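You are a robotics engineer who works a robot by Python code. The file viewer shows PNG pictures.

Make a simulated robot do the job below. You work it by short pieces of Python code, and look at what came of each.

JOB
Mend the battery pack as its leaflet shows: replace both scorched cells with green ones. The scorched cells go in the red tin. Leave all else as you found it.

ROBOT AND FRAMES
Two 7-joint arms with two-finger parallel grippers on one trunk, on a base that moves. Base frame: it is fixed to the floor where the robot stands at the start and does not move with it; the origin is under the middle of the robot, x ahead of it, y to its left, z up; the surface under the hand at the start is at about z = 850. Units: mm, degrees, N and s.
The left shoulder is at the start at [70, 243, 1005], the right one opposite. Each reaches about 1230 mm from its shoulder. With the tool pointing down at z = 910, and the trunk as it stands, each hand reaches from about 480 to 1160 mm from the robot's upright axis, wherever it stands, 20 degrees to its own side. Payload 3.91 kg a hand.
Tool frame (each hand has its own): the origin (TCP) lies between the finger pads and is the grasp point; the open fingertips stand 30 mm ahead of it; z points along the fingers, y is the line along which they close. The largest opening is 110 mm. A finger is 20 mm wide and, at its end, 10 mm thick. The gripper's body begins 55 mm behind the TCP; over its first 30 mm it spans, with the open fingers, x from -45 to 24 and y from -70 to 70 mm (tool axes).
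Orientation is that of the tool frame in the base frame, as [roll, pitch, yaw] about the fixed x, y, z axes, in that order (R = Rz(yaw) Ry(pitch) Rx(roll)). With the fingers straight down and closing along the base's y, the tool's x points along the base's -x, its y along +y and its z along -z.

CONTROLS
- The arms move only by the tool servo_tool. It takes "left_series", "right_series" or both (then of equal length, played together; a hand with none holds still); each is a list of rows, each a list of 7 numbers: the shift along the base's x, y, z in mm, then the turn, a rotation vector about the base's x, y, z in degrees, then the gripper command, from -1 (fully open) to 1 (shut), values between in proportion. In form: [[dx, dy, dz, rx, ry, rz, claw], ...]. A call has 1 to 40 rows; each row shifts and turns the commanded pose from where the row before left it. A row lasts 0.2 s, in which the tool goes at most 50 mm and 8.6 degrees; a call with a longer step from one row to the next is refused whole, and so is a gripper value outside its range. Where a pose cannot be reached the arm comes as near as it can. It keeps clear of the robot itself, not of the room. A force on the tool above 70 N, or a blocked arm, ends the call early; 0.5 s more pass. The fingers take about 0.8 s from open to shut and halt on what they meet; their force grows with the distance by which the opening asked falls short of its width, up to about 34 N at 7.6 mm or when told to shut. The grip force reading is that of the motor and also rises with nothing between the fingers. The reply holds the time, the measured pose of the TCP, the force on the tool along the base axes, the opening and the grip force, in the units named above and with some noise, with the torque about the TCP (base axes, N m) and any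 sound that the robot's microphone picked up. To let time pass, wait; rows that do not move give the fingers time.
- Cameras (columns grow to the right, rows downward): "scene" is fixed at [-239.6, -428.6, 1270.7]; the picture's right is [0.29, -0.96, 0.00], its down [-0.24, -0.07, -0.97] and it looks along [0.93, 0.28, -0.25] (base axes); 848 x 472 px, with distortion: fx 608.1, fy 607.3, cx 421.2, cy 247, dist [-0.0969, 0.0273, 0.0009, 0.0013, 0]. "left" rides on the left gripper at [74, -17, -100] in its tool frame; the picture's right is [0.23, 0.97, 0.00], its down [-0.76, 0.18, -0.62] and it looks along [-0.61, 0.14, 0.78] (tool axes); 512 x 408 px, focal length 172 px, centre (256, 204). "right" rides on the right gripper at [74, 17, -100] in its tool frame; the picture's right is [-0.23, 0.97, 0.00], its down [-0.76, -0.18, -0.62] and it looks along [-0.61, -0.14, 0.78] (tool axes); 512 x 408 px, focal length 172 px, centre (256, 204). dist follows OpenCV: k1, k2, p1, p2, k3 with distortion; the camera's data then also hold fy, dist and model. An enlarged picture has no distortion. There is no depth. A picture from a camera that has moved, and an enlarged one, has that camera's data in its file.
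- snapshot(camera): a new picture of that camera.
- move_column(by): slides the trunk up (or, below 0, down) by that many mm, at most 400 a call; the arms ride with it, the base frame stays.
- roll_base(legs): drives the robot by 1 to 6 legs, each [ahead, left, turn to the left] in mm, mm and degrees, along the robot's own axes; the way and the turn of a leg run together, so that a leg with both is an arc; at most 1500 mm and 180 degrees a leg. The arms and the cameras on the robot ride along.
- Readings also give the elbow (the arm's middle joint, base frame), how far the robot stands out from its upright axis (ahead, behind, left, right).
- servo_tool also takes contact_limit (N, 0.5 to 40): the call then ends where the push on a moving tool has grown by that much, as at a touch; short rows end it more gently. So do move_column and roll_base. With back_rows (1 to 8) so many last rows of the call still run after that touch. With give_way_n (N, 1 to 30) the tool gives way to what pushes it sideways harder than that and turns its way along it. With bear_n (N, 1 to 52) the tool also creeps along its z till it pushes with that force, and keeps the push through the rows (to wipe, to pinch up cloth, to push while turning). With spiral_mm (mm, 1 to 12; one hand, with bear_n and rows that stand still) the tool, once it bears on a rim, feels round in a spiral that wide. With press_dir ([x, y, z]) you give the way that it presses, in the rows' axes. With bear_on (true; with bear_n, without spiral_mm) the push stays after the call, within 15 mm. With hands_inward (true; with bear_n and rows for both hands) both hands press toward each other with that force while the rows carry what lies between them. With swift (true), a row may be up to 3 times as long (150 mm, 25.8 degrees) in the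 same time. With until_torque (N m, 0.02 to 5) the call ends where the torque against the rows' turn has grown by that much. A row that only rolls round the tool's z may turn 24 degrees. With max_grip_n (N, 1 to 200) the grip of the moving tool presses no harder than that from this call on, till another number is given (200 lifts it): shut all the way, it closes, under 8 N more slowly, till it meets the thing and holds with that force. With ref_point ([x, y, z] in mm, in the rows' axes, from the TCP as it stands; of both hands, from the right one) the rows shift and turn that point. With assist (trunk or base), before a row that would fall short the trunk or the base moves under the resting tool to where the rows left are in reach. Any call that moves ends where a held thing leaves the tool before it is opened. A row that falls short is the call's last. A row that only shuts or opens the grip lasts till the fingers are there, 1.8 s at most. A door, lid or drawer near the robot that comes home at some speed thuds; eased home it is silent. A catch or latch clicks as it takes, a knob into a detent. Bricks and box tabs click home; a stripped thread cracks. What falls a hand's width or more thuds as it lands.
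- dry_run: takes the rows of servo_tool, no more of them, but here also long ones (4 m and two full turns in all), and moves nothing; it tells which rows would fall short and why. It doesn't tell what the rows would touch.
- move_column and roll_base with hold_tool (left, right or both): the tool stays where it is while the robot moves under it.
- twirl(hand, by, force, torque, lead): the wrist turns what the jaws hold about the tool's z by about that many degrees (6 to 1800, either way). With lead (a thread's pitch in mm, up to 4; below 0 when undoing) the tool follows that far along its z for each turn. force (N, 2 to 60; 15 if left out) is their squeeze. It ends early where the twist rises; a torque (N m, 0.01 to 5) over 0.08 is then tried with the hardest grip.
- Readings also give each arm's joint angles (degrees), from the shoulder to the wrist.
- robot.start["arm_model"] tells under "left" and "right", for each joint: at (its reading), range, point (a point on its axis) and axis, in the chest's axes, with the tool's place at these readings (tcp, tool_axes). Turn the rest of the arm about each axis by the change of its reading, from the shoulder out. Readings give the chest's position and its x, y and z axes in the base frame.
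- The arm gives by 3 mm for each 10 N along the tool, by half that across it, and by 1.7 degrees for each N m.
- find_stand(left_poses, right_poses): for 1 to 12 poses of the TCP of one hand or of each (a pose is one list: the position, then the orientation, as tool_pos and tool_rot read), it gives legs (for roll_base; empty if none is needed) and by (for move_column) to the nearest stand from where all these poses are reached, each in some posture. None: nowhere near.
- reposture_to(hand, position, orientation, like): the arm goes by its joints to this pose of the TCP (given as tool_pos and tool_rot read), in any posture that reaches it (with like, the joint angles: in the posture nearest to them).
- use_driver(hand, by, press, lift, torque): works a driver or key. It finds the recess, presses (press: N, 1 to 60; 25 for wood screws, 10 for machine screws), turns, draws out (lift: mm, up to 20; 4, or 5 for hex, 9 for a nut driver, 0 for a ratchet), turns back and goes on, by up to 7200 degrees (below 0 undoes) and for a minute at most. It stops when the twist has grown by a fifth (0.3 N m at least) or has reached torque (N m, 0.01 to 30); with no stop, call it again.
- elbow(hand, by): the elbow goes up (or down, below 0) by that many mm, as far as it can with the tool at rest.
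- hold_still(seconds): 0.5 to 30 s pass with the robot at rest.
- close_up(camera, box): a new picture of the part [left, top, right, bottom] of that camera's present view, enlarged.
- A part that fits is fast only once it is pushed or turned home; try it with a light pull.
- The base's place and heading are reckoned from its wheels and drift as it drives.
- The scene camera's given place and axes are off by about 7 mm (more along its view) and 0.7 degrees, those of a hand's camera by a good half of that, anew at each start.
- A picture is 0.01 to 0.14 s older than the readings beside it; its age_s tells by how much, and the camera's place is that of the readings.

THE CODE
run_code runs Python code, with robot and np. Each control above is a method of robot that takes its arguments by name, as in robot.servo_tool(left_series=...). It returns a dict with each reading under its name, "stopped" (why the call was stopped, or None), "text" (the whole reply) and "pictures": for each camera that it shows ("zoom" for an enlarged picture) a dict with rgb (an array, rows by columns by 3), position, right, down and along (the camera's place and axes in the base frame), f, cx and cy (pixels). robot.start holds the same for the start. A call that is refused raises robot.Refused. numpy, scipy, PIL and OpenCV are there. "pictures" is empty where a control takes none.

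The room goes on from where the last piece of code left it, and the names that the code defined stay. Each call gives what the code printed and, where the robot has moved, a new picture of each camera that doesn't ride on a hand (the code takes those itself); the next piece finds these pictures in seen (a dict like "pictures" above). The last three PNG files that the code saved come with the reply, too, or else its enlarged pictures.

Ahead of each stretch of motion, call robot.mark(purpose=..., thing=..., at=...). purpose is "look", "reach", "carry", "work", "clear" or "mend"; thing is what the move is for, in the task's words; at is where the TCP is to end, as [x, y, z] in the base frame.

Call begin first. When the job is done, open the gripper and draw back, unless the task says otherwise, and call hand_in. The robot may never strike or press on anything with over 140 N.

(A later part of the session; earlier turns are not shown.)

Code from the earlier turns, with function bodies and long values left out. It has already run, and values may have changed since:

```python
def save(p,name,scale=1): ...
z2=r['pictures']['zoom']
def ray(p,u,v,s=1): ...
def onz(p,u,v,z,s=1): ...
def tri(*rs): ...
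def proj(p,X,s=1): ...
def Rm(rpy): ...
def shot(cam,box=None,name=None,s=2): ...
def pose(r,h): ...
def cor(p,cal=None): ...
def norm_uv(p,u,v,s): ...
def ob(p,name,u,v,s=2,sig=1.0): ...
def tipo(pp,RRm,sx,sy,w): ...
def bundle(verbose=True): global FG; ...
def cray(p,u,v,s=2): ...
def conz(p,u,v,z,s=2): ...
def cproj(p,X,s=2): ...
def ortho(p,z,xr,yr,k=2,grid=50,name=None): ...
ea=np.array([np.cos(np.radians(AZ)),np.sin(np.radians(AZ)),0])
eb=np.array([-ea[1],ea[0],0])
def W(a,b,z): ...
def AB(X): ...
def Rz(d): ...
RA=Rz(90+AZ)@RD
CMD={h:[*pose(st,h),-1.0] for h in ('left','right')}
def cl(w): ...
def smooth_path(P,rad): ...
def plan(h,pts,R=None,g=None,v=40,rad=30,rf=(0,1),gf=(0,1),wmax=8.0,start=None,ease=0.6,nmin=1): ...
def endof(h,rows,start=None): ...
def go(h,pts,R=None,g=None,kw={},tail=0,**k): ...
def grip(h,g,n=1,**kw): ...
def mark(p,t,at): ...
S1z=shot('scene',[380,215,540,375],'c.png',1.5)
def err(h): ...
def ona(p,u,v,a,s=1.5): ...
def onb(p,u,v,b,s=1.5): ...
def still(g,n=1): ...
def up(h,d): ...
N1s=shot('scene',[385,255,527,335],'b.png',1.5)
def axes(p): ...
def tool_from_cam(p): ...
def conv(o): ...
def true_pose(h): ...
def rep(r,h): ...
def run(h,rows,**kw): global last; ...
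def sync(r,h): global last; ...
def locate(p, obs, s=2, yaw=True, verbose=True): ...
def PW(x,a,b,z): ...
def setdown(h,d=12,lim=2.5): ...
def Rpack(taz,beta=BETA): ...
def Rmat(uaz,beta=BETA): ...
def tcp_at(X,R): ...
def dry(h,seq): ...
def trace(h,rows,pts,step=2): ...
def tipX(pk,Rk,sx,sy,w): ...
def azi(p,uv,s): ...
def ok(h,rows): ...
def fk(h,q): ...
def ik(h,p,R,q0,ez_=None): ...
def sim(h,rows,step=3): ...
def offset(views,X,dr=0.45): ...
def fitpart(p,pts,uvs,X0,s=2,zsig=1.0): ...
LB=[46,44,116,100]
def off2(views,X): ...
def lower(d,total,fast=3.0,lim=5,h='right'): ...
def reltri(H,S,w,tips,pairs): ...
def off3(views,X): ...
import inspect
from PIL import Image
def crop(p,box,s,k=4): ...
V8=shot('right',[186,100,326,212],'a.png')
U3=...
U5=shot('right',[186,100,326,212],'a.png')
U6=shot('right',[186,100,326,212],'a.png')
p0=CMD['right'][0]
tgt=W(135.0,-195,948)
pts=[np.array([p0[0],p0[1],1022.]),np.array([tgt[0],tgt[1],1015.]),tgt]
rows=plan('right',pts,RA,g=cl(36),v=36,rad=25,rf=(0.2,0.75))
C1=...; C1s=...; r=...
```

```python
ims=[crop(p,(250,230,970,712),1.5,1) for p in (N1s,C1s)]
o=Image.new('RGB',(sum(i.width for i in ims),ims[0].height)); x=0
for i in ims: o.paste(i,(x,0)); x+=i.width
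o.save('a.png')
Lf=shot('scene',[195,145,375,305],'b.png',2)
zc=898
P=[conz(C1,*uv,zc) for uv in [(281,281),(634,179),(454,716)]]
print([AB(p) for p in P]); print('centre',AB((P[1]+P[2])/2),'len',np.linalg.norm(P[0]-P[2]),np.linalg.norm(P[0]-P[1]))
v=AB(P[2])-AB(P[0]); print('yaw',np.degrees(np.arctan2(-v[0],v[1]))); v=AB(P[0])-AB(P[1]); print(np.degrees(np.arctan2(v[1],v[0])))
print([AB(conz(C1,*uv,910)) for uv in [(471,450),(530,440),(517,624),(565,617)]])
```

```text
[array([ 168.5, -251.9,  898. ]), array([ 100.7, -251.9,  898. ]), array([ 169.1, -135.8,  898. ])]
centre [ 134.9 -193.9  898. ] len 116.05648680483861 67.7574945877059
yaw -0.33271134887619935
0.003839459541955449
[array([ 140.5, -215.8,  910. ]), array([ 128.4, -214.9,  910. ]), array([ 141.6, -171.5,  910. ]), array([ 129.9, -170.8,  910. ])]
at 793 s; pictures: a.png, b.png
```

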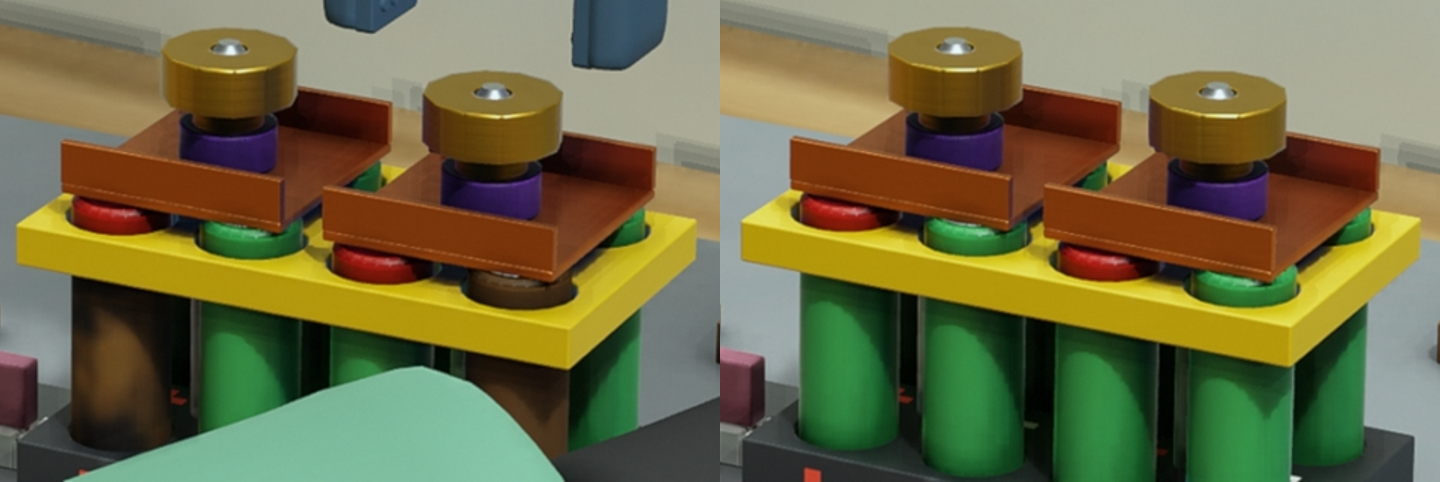

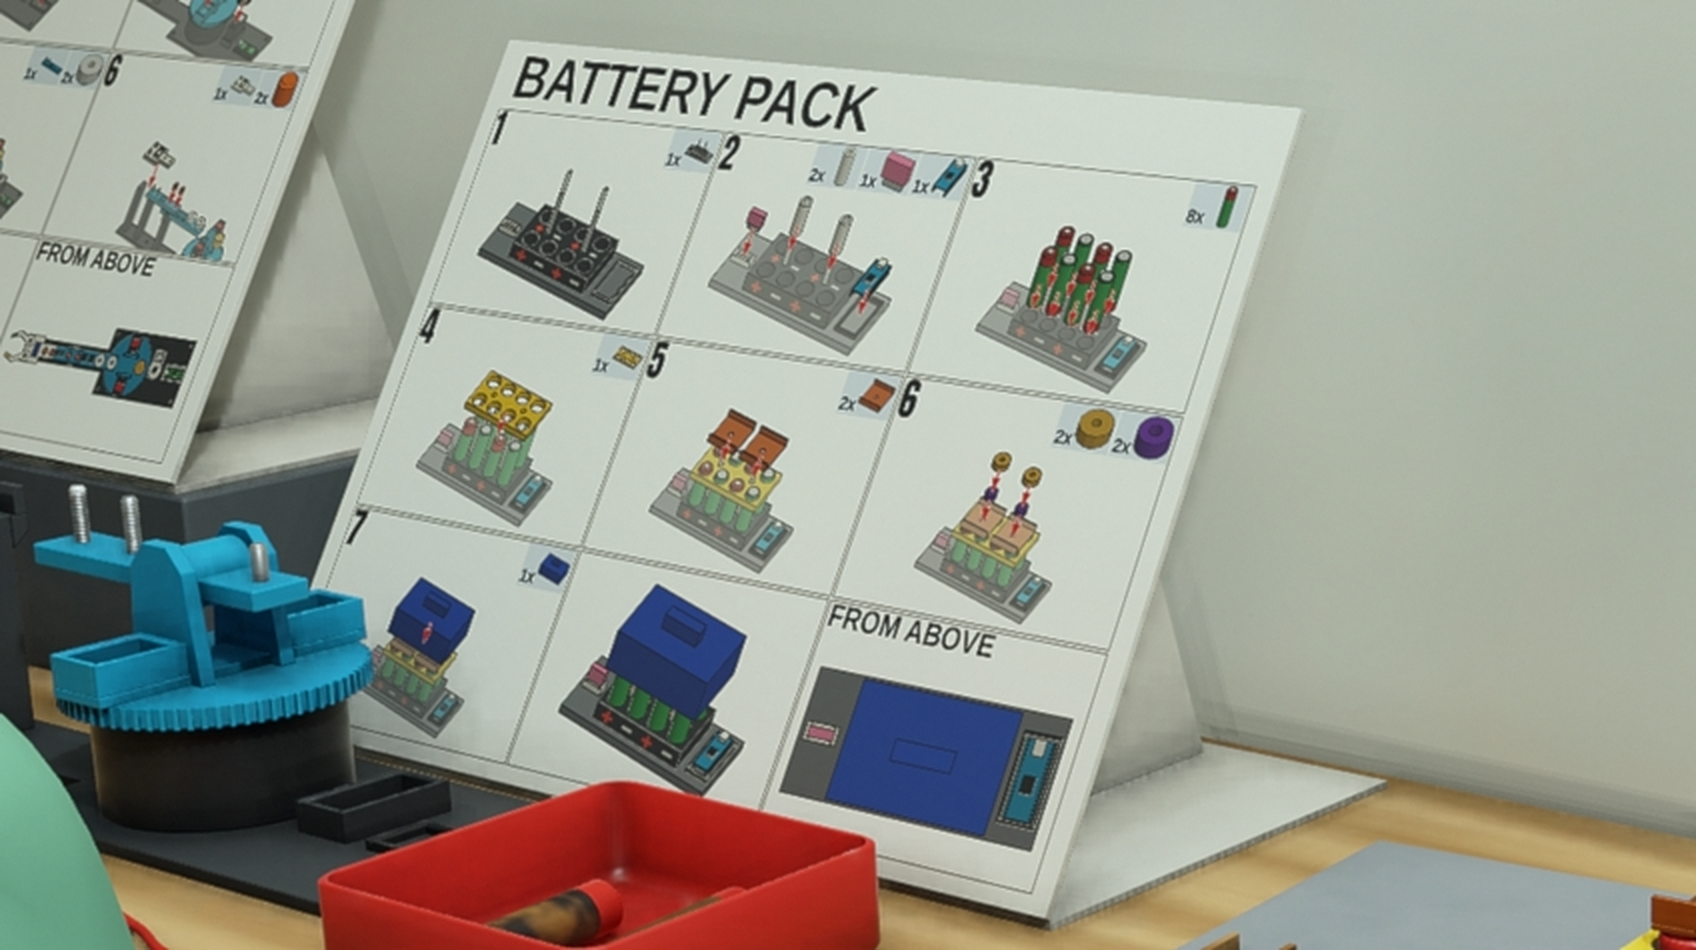

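```python
tgt=W(134.9,-194.2,931.3)
r=go('right',[tgt],RA,g=cl(28),v=5,ease=0.3,tail=1,kw=dict(contact_limit=4))
if not r['stopped'] and np.linalg.norm(CMD['right'][0]-tgt)<3:
    r=grip('right',1,max_grip_n=25)
C2=shot('right',[110,20,400,250],'a.png')
C2t=shot('scene',[520,270,662,350],'c.png',1.5)
```

```text
t=794.4 right abz [ 136.  -194.   929.6] err [ 1.1  0.2 -1.7] read-true [-1.4 -0.6 -0.1] rpy [-179.7, -0.2, -100.7] rerr [-0.2 -0.3  0.1] F [-0.1  0.2  0. ] T [0.01, 0.0, 0.03] w 28.0 gf 0.1
t=795.5 right abz [ 136.3 -193.5  930.6] err [0.3 0.5 1. ] read-true [-1.8 -0.8 -0.6] rpy [-179.9, -0.3, -100.7] rerr [ 0.   0.2 -0. ] F [-0.2  0.   0.1] T [0.01, -0.03, -0.02] w 11.3 gf 21.9
at 796 s; pictures: scene, a.png, c.png
```

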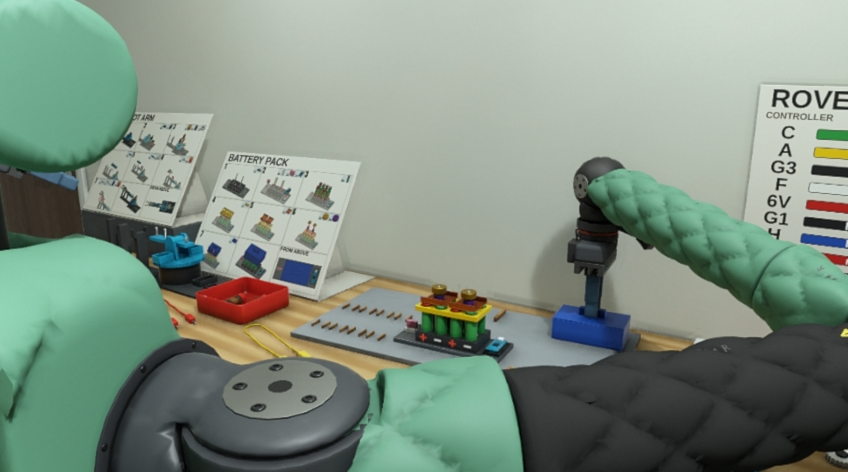

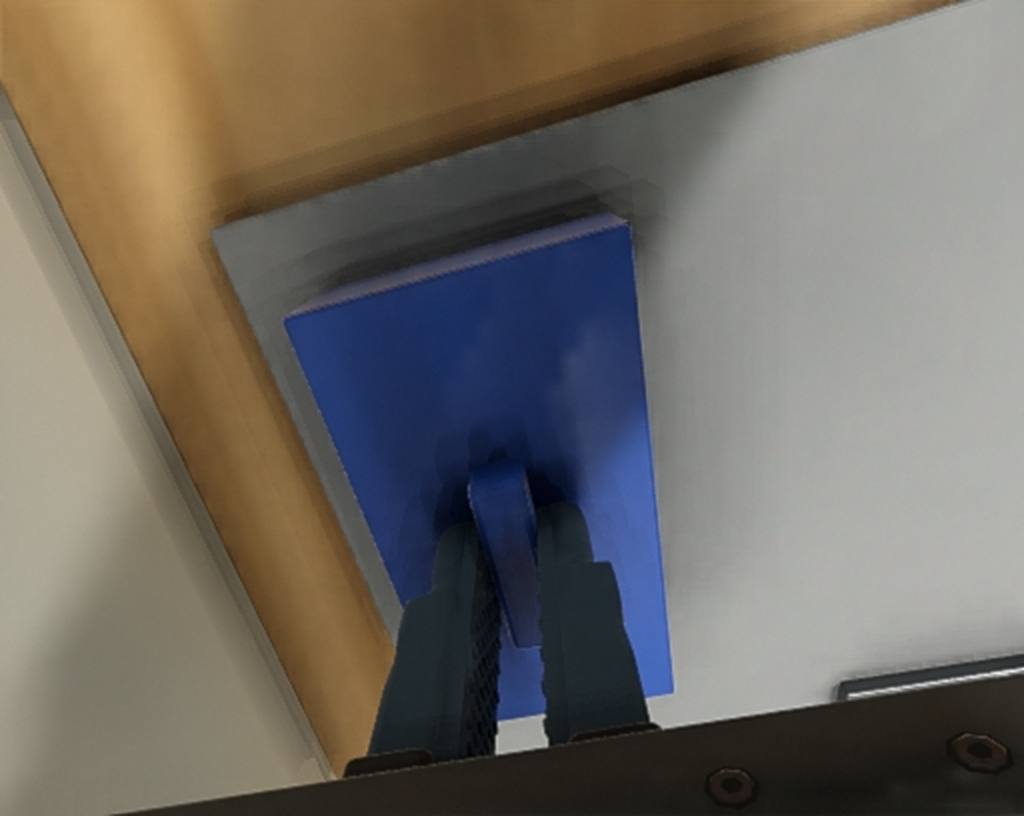

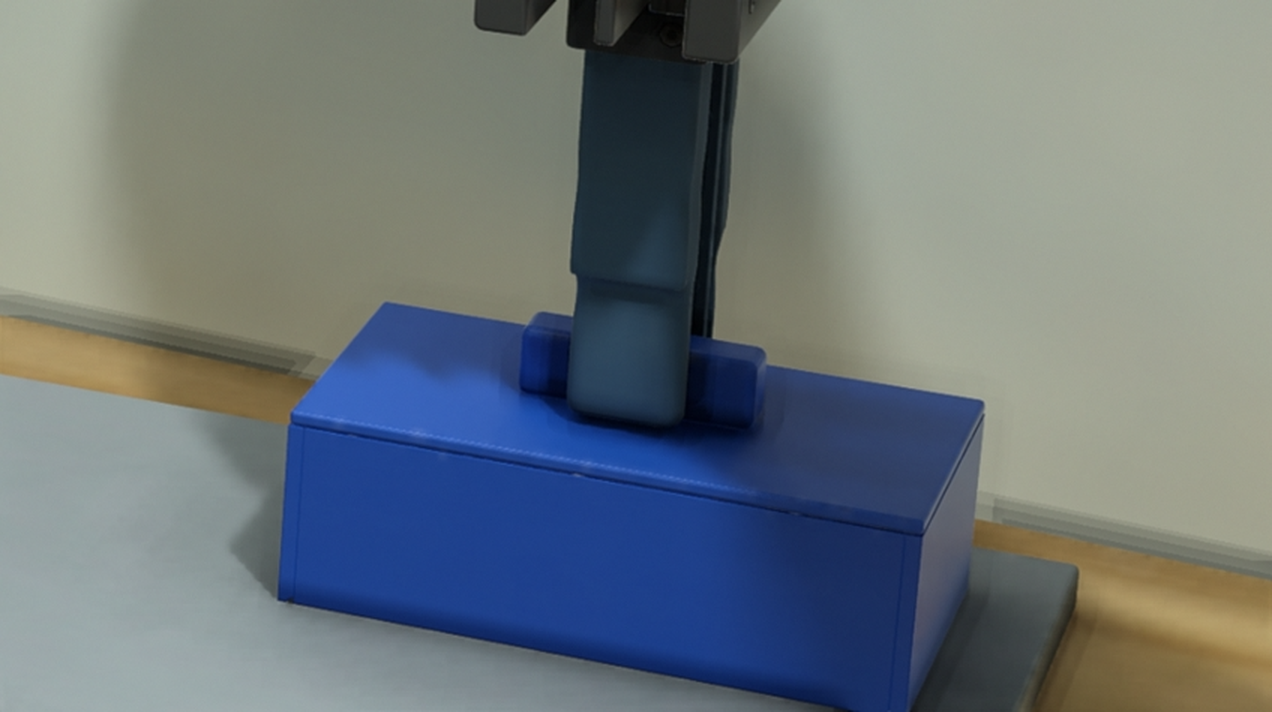

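```python
pk,Rk=tool_from_cam(C2)
P=[conz(C2,*uv,898) for uv in [(286,321),(631,223),(674,692)]]
cc=(P[0]+P[2])/2; offc=Rk.T@(cc-pk); print([AB(p) for p in P],AB(cc),offc)
v=AB(P[2])-AB(P[1]); yc=np.degrees(np.arctan2(-v[0],v[1])); print('cover yaw',yc)
sL=conz(U5,477,58,958.4); sR=conz(U5,516,591,958.4); sR2=conz(U6,521,608,958.4); print(AB(sL),AB(sR),AB(sR2))
sL2=conz(U3,945,424,958.4); sL3=conz(V8,522,604,958.4); print(AB(sL2),AB(sL3))
v=AB(sL)-AB(sR); yp=np.degrees(np.arctan2(-v[0],v[1])); print('pack yaw',yp)
```

```text
[array([ 169.6, -252.4,  898. ]), array([ 102. , -252.7,  898. ]), array([ 102.5, -136.1,  898. ])] [ 136.1 -194.3  898. ] [ 0.6  0.3 32.6]
cover yaw -0.2614669712465792
[  1.8  25.3 958.4] [  1.2 -26.7 958.4] [  1.3 -27.5 958.4]
[  0.4  25.1 958.4] [  0.9  25.3 958.4]
pack yaw -0.6584037983365469
at 796 s; pictures: none, as the robot has not moved
```

```python
Rc=Rz(-0.4)@CMD['right'][1]
Rc=Rz(-0.4)@RA
tgt=W(1.1,-0.9,1008.0); tgt[:2]-=(Rc@offc)[:2]
p0=CMD['right'][0]
pts=[np.array([p0[0],p0[1],1062.]),np.array([tgt[0],tgt[1],1062.]),np.array([tgt[0],tgt[1],1036.])]
rows=plan('right',pts,Rc,v=30,rad=20)
rows2=plan('right',[tgt],Rc,v=7,ease=0.5,start=(pts[-1],Rc,1.0))
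rows=rows+rows2+[[0,0,0,0,0,0,1.0]]
if ok('right',rows):
    mark('carry','blue cover',W(1.1,-0.9,993))
    r=run('right',rows)
    C3=shot('right',[110,20,400,250],'a.png')
    C3s=shot('scene',[385,255,527,335],'b.png',1.5)
    C3l=shot('left',LB,'c.png')
```

```text
28 every row is in reach
t=802.0 right abz [  -0.1    0.5 1007.7] err [-1.5  0.8 -0.3] read-true [ 0.2 -1.9 -0.4] rpy [-179.9, -0.2, -101.3] rerr [-0.1  0.1 -0. ] F [ 0.   0.  -1.1] T [0.02, -0.03, -0.03] w 11.3 gf 21.7
at 802 s; pictures: scene, a.png, b.png, c.png
```

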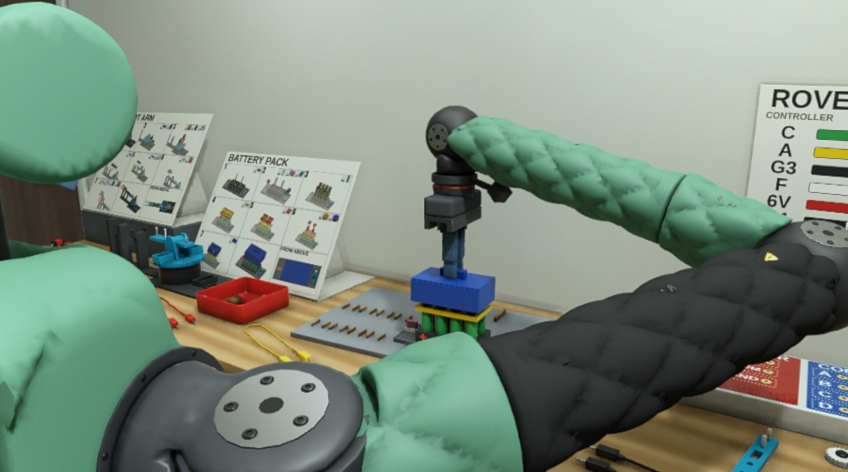

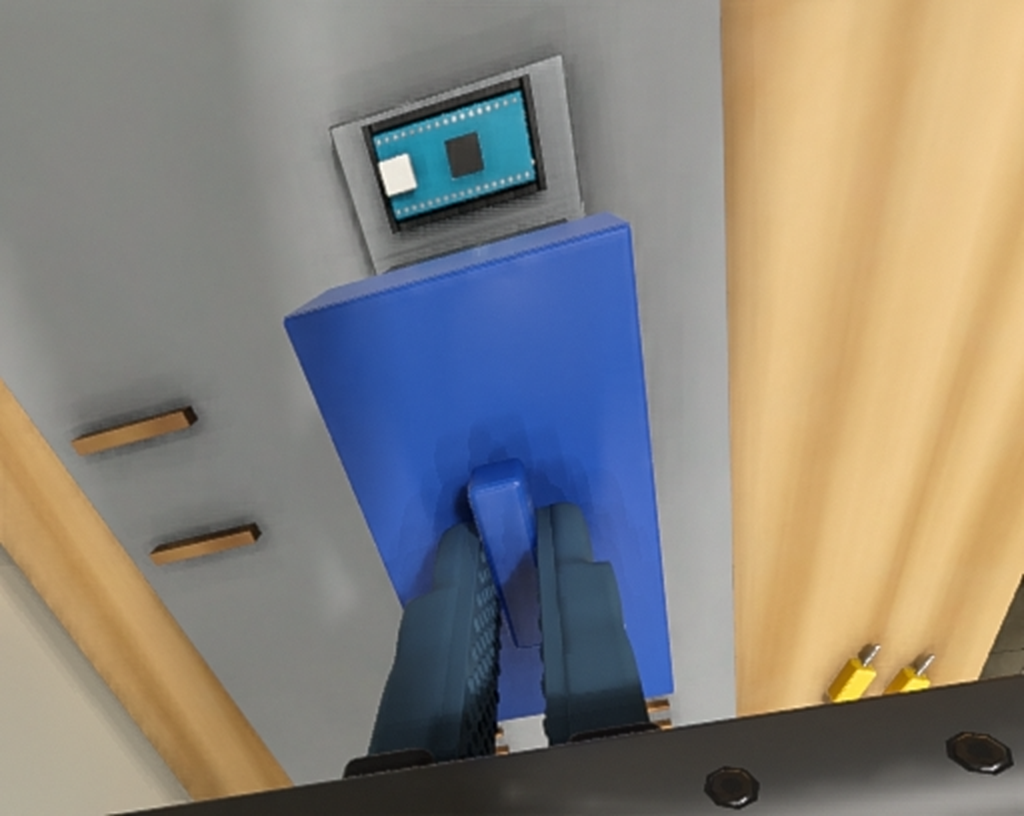

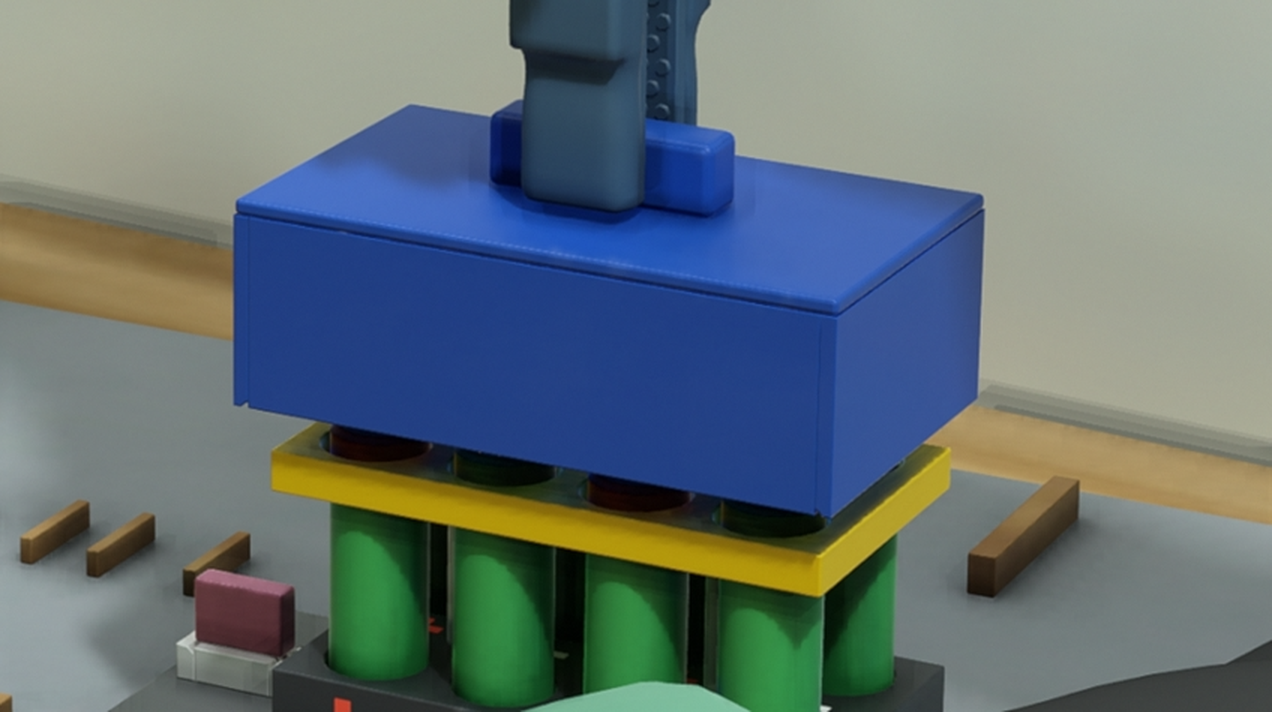

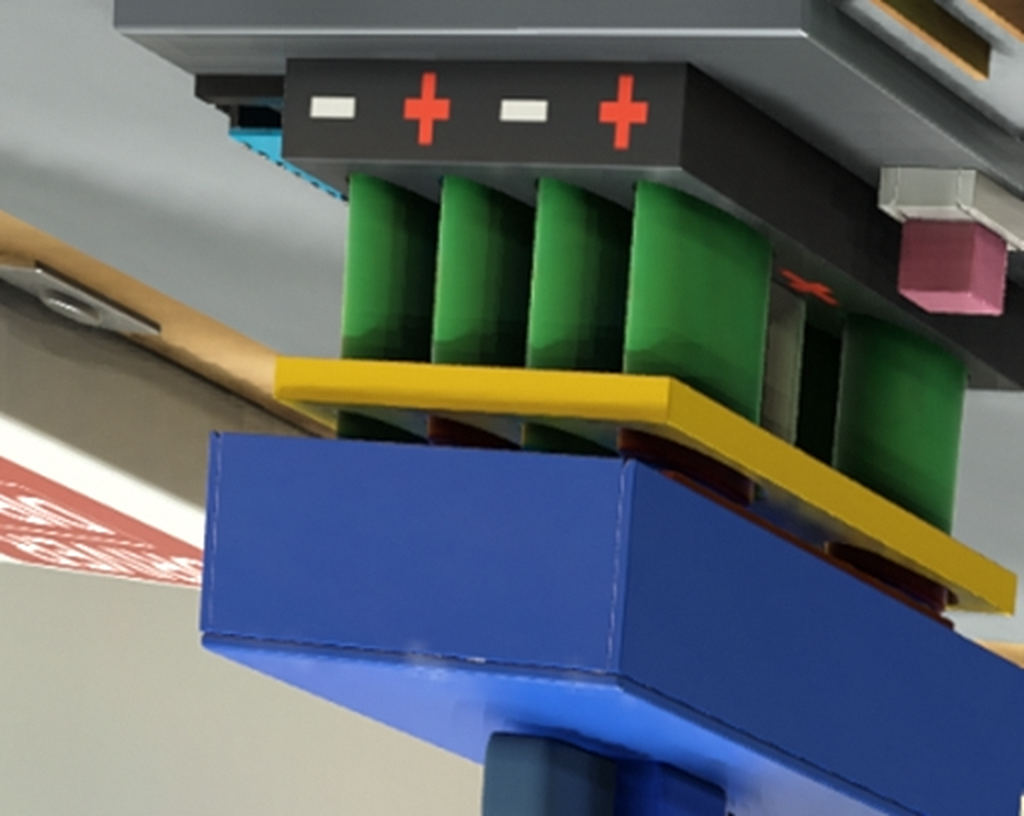

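```python
C3m=shot('left',[56,58,126,114],'a.png')
```

```text
at 802 s; pictures: a.png
```

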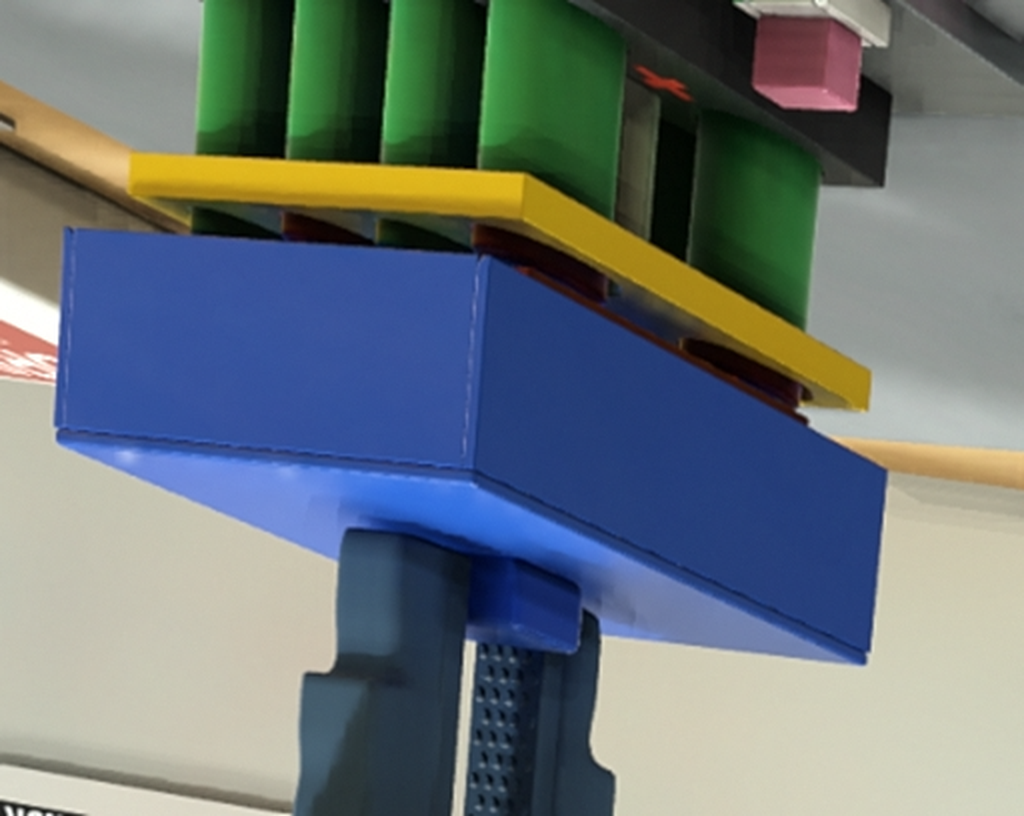

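```python
from scipy.optimize import least_squares
def rect(x,sa,sb,dz=0):
    a,b,z,yaw,ha,hb,h=x; c,s=np.cos(np.radians(yaw)),np.sin(np.radians(yaw))
    return W(a+c*sa*ha-s*sb*hb,b+s*sa*ha+c*sb*hb,z+dz*h)
def fitcov(S,Lp,cs,cl_,ys,yl):
    def res(x):
        xc,xy,ds,dl=x[:7],x[7:14],x[14:16],x[16:18]; o=[]
        for p,s,dd,obs,xx in ((S,1.5,ds,cs,xc),(S,1.5,ds,ys,xy),(Lp,2,dl,cl_,xc),(Lp,2,dl,yl,xy)):
            for (sa,sb,dz),uv in obs.items(): o+=list(cproj(p,rect(xx,sa,sb,dz),s)+dd-np.array(uv))
        o+=list(ds*0.02)+list(dl*0.02)
        return np.array(o)
    x0=np.array([0,0,937,0,33.5,57.5,35, 1,-1,922,0,30,54,7, 0,0,0,0.])
    s=least_squares(res,x0); x=s.x
    print('cover',np.round(x[:7],2).tolist()); print('yellow',np.round(x[7:14],2).tolist()); print('px',np.round(x[14:],1).tolist(),'rms',round(float(np.sqrt(np.mean(s.fun**2))),2))
    print('shift ab',np.round(x[7:9]-x[:2],2).tolist(),'turn',round(x[10]-x[3],2)); return x
ys={(-1,1,1):(272,450),(-1,-1,1):(820,556),(1,-1,1):(951,448),(-1,1,0):(272,490),(-1,-1,0):(819,597),(1,-1,0):(949,488)}
yl={(-1,-1,1):(129,194),(-1,1,1):(522,217),(1,1,1):(868,411),(-1,-1,0):(131,153),(-1,1,0):(524,174),(1,1,0):(871,372)}
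cs={(-1,1,0):(234,405),(-1,-1,0):(831,518),(1,-1,0):(977,400),(-1,1,1):(235,214),(-1,-1,1):(836,317),(1,-1,1):(984,209)}
cl_={(-1,-1,0):(65,228),(-1,1,0):(490,256),(1,1,0):(887,471),(-1,-1,1):(56,427),(-1,1,1):(475,469),(1,1,1):(868,652)}
x=fitcov(C3s,C3m,cs,cl_,ys,yl)
```

```text
cover [2.79, -15.59, 934.05, -1.22, 33.71, 57.37, 36.03]
yellow [5.36, -15.47, 916.36, -1.14, 29.78, 53.22, 7.52]
px [-87.5, -28.1, 56.8, 17.7] rms 1.35
shift ab [2.57, 0.13] turn 0.08
at 802 s; pictures: none, as the robot has not moved
```

```python
src=inspect.getsource(fitcov)
for ws,wl in ((1.0,0.02),(1.0,0.3),(0.3,0.1)):
    exec(src.replace('ds*0.02',f'ds*{ws}').replace('dl*0.02',f'dl*{wl}').replace('def fitcov','def fitcov2'))
    x=fitcov2(C3s,C3m,cs,cl_,ys,yl); print()
# hand camera: base plate corners
print([AB(conz(C3,*uv,866)) for uv in [(331,129),(561,57)]], [AB(conz(C3,*uv,975.1)) for uv in [(286,321),(631,223),(674,692)]])
```

```text
cover [2.42, 1.16, 936.61, -0.58, 33.74, 57.84, 35.96]
yellow [4.9, 1.37, 918.99, -0.56, 29.78, 53.63, 7.5]
px [-0.9, 0.1, 1.0, 1.8] rms 1.81
shift ab [2.48, 0.2] turn 0.02

cover [2.57, 1.22, 936.58, -0.58, 33.75, 57.85, 35.97]
yellow [5.05, 1.42, 918.96, -0.56, 29.8, 53.63, 7.5]
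px [-0.9, 0.2, -0.1, 1.5] rms 1.81
shift ab [2.48, 0.2] turn 0.02

cover [2.95, -0.12, 936.64, -0.63, 33.8, 57.82, 35.99]
yellow [5.43, 0.08, 919.01, -0.61, 29.84, 53.61, 7.5]
px [-8.6, -0.0, 2.4, 0.2] rms 1.77
shift ab [2.48, 0.2] turn 0.03

[array([ 35.4, -92.9, 866. ]), array([-35.2, -91.8, 866. ])] [array([ 32.6, -58.6, 975.1]), array([-35. , -58.3, 975.1]), array([-33.5,  58.4, 975.1])]
at 802 s; pictures: none, as the robot has not moved
```

```python
d=(1.8*ea-0.3*eb)
r=lower(d,16,fast=2.0,lim=4)
C4=shot('right',[110,20,400,250])
C4s=shot('scene',[385,255,527,335],'b.png',1.5)
C4m=shot('left',[56,58,126,114],'c.png')
```

```text
t=805.1 right abz [  0.5   0.2 992.4] err [-1.1 -0.  10.1] read-true [ 0.3 -0.5  0.9] rpy [-179.9, -0.2, -101.3] rerr [-0.1 -0.1 -0. ] F [-1.7  2.3 -1.1] T [-0.01, -0.05, 0.0] w 11.3 gf 22.2
    ['heard: snap', "stopped in row 13 (right hand): the force on the tool changed by as much as was asked; the commanded pose now lies on the row's line, as far along as the tool got"]
at 805 s; pictures: scene, b.png, c.png
```

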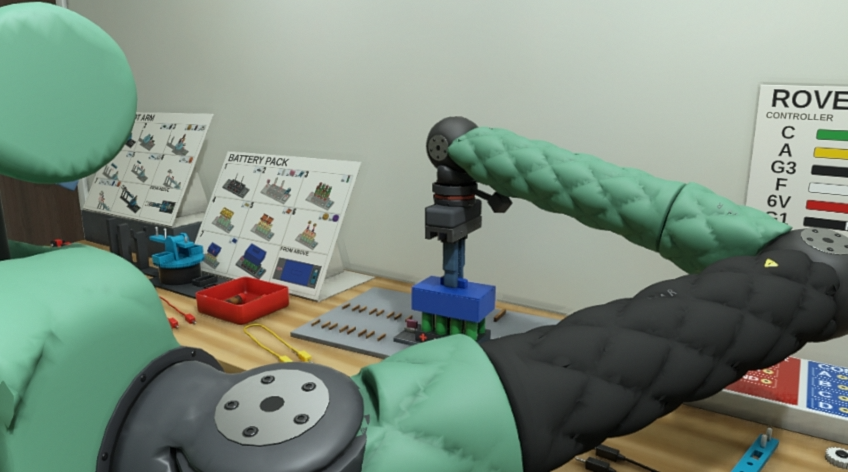

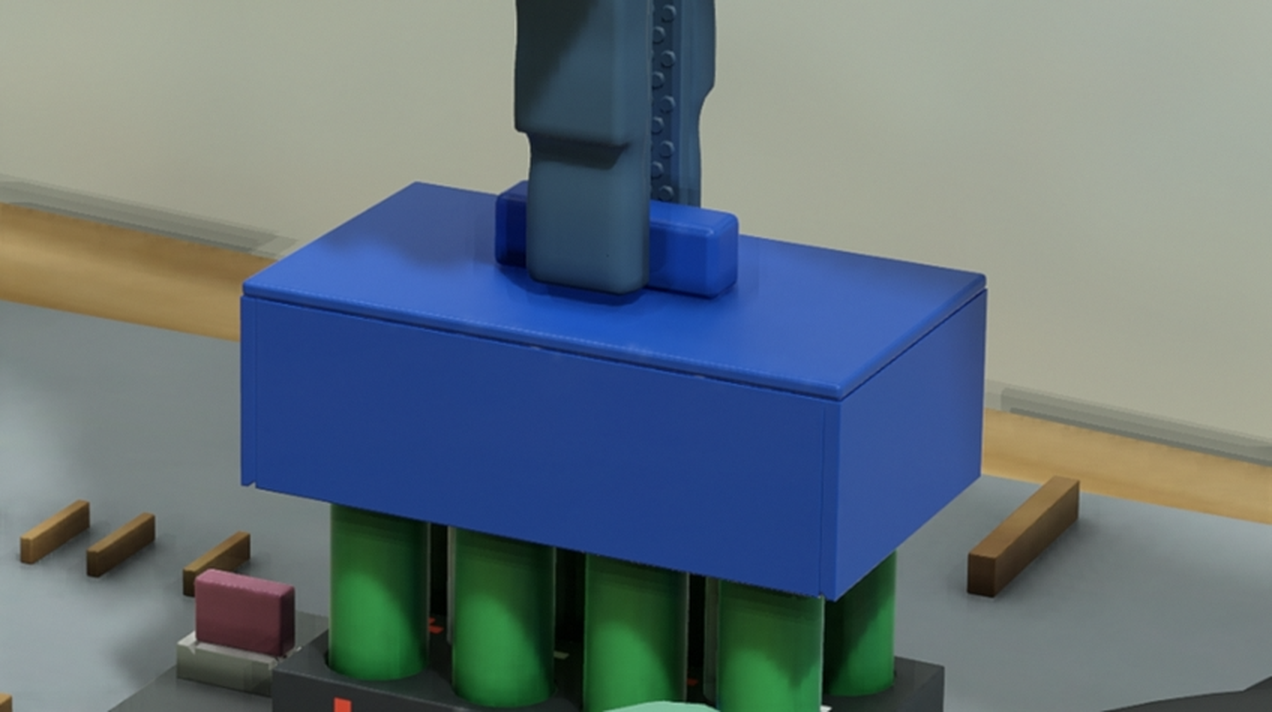

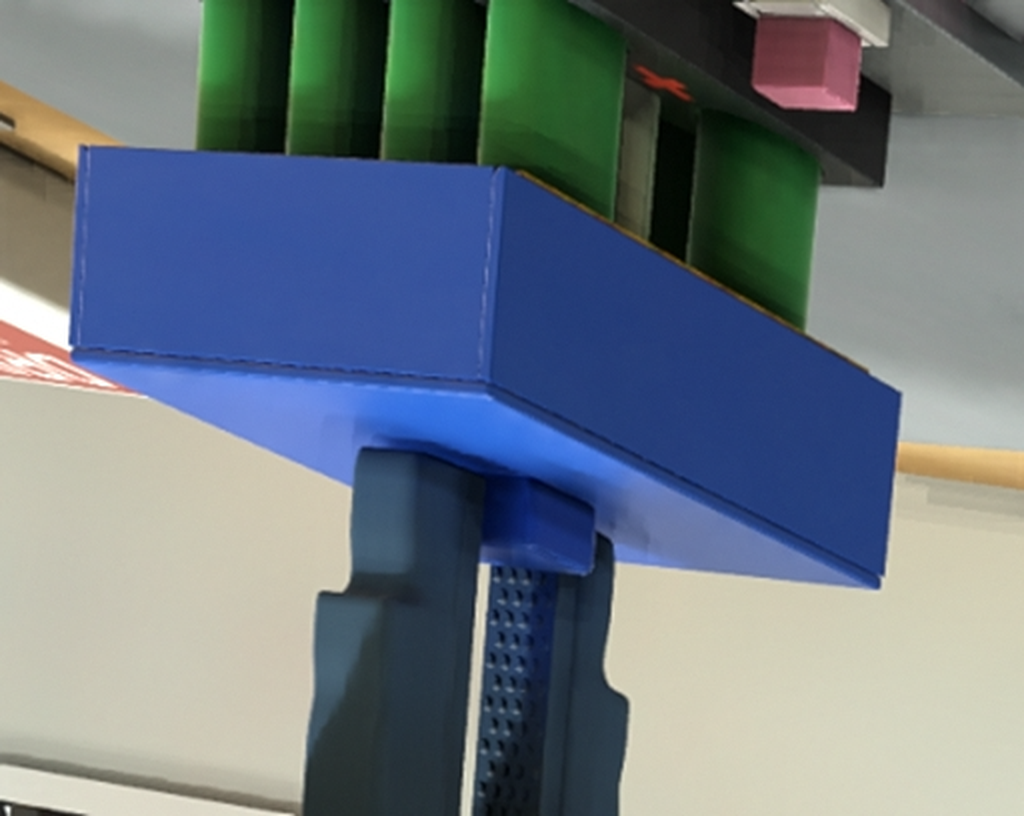

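```python
for k in ('z2','S1z'):
    v=globals()[k]; print(k,v.get('cam'),v['rgb'].shape,v['f'],np.round(v['position'],1))
def warp(src,dst):
    import cv2
    def K(p): return np.array([[p['f'],0,p['cx']],[0,p['f'],p['cy']],[0,0,1.]])
    def Rm(p): return np.array([p['right'],p['down'],p['along']],float)
    Hm=K(dst)@Rm(dst)@Rm(src).T@np.linalg.inv(K(src))
    return cv2.warpPerspective(np.ascontiguousarray(src['rgb']),Hm,dst['rgb'].shape[1::-1],flags=cv2.INTER_CUBIC)
o=np.concatenate([warp(z2,C4s)[80:,120:700],C4s['rgb'][80:,120:700]],1)
Image.fromarray(o).resize((int(o.shape[1]*1.5),int(o.shape[0]*1.5)),Image.BICUBIC).save('a.png')
o=np.concatenate([warp(S1z,C4s)[80:,120:700],C4s['rgb'][80:,120:700]],1)
Image.fromarray(o).resize((int(o.shape[1]*1.5),int(o.shape[0]*1.5)),Image.BICUBIC).save('b.png')
```

```text
z2 scene (475, 848, 3) 2386.5 [-239.6 -428.6 1270.7]
S1z scene (475, 848, 3) 1792.8 [-239.6 -428.6 1270.7]
at 805 s; pictures: a.png, b.png
```

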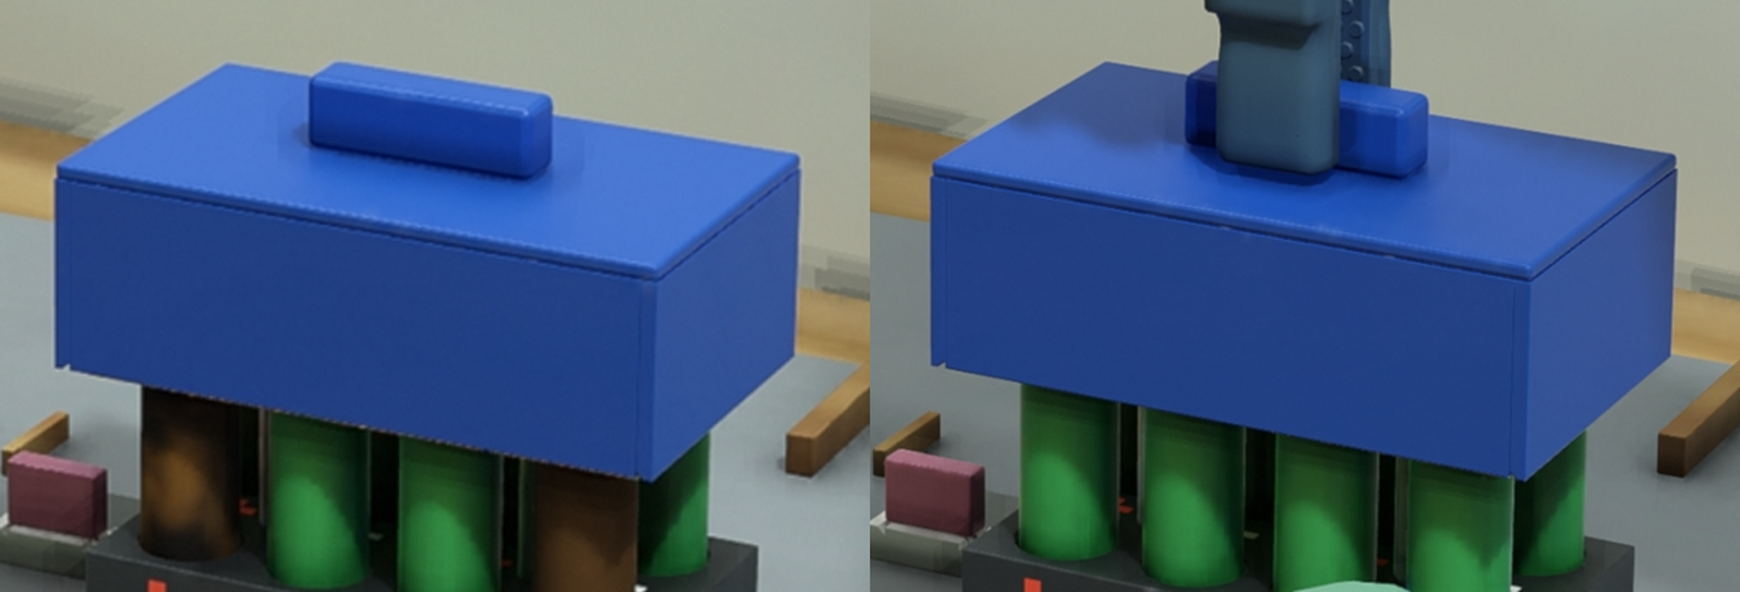

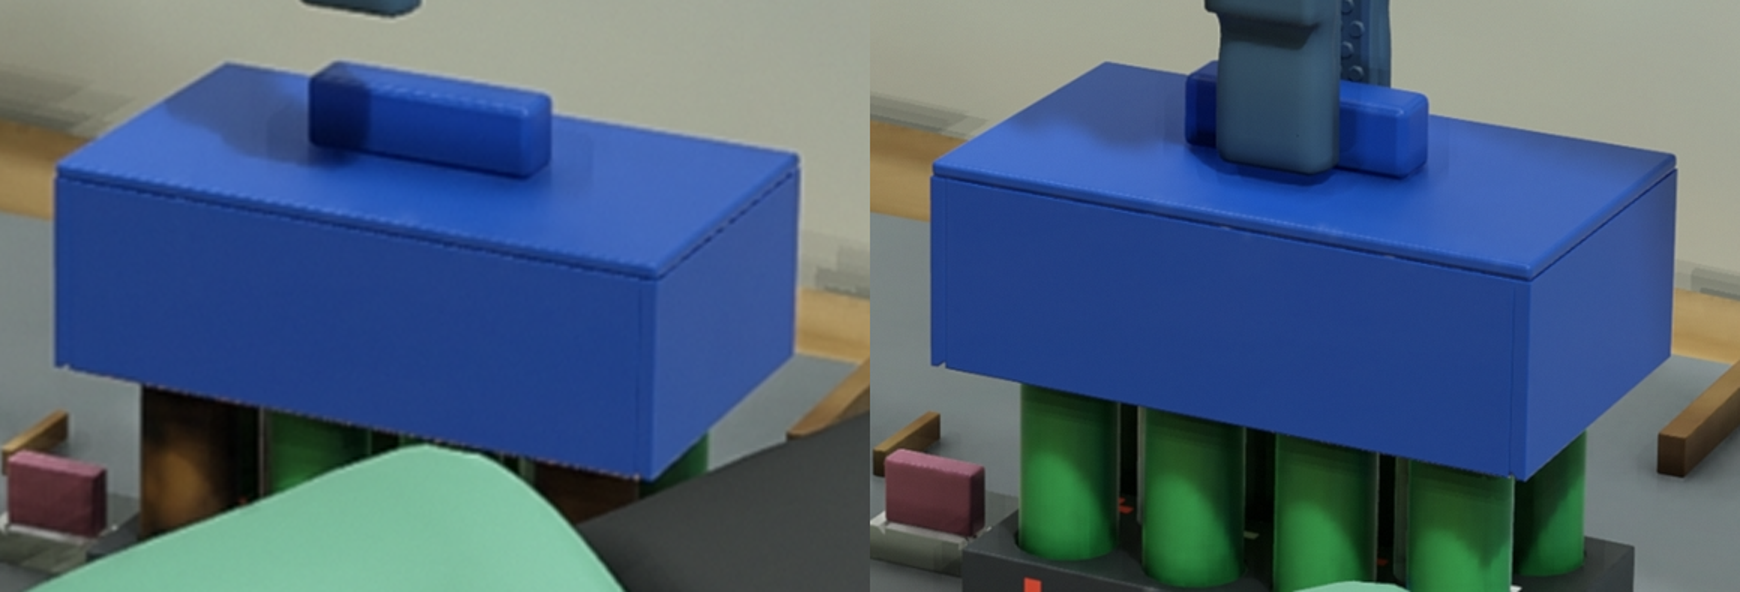

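```python
mark('work','blue cover',up('right',1))
r=run('right',[[0,0,0.4,0,0,0,1.0]]*8,contact_limit=2.5)
print(r['stopped'], r['right_force'])
C5s=shot('scene',[385,255,527,335],'b.png',1.5)
```

```text
t=806.1 right abz [  0.5   0.2 992.4] err [-0.   0.  -3.2] read-true [ 0.3 -0.5  0.9] rpy [-179.9, -0.2, -101.3] rerr [0. 0. 0.] F [-1.6  2.3  1. ] T [-0.04, -0.01, -0.01] w 11.3 gf 21.9
    ["stopped in row 2 (right hand): the force on the tool changed by as much as was asked; the commanded pose now lies on the row's line, as far along as the tool got"]
stopped in row 2 (right hand): the force on the tool changed by as much as was asked; the commanded pose now lies on the row's line, as far along as the tool got [-1.1, 2.6, 1.0]
at 806 s; pictures: scene, b.png
```

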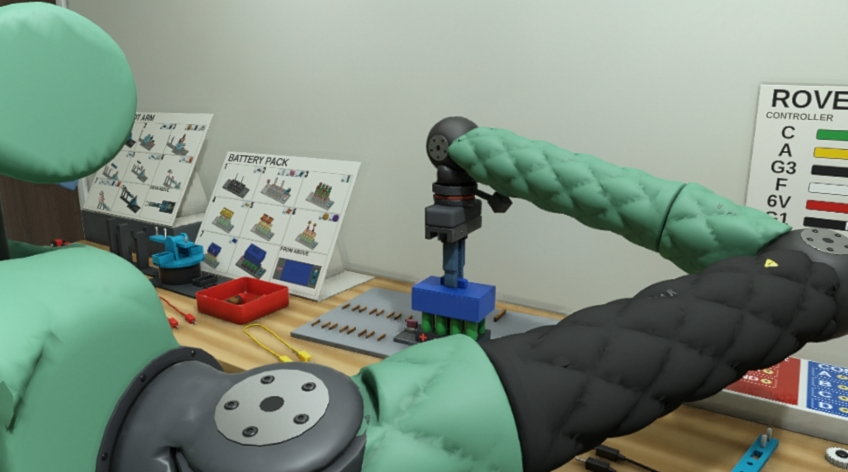

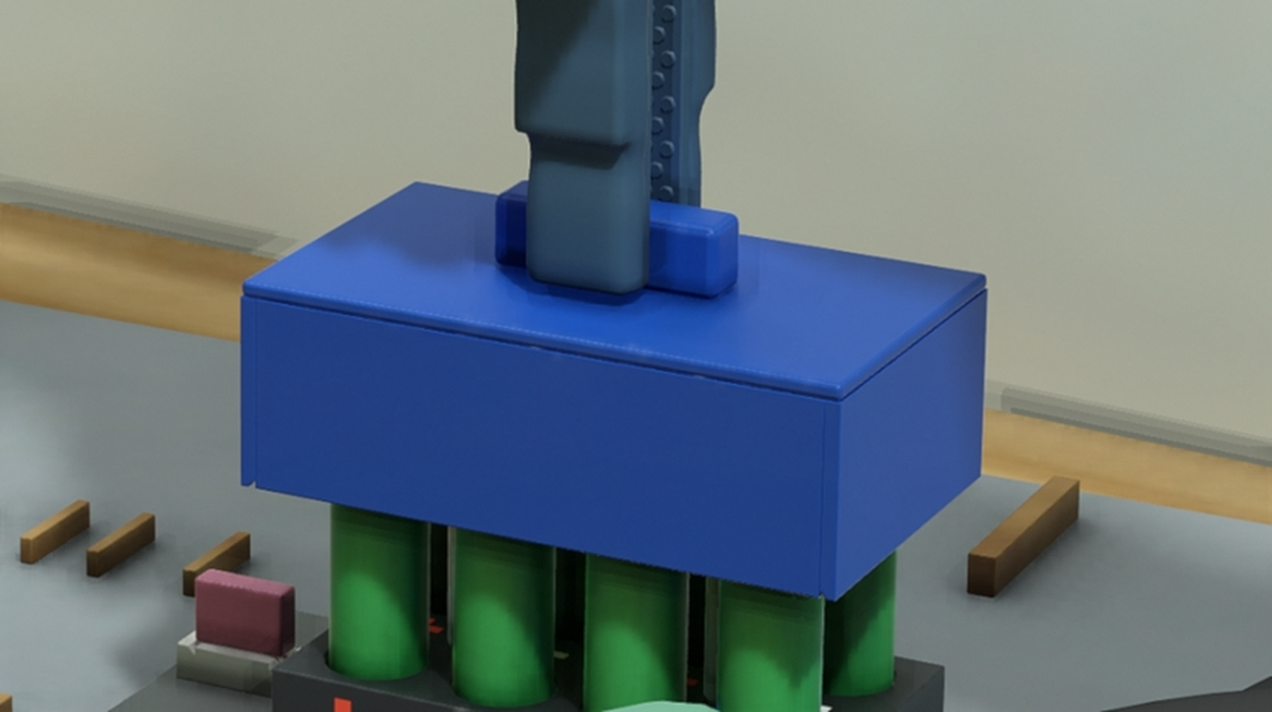

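```python
r=run('right',[[0,0,0.45,0,0,0,1.0]]*3+[[0,0,0,0,0,0,1.0]]*3)
print(r['stopped'], r['right_force'], r.get('right_mean force'))
C5s=shot('scene',[385,255,527,335],'b.png',1.5)
```

```text
t=807.3 right abz [  0.6   0.1 992.4] err [ 0.1 -0.1 -1.4] read-true [ 0.3 -0.6  0.9] rpy [-179.9, -0.2, -101.3] rerr [ 0.  0. -0.] F [-1.9  1.8 -4.8] T [-0.06, -0.01, -0.01] w 11.3 gf 22.1
None [-0.7, 2.3, -5.1] [-1.57, 2.14, -4.78]
at 807 s; pictures: scene, b.png
```

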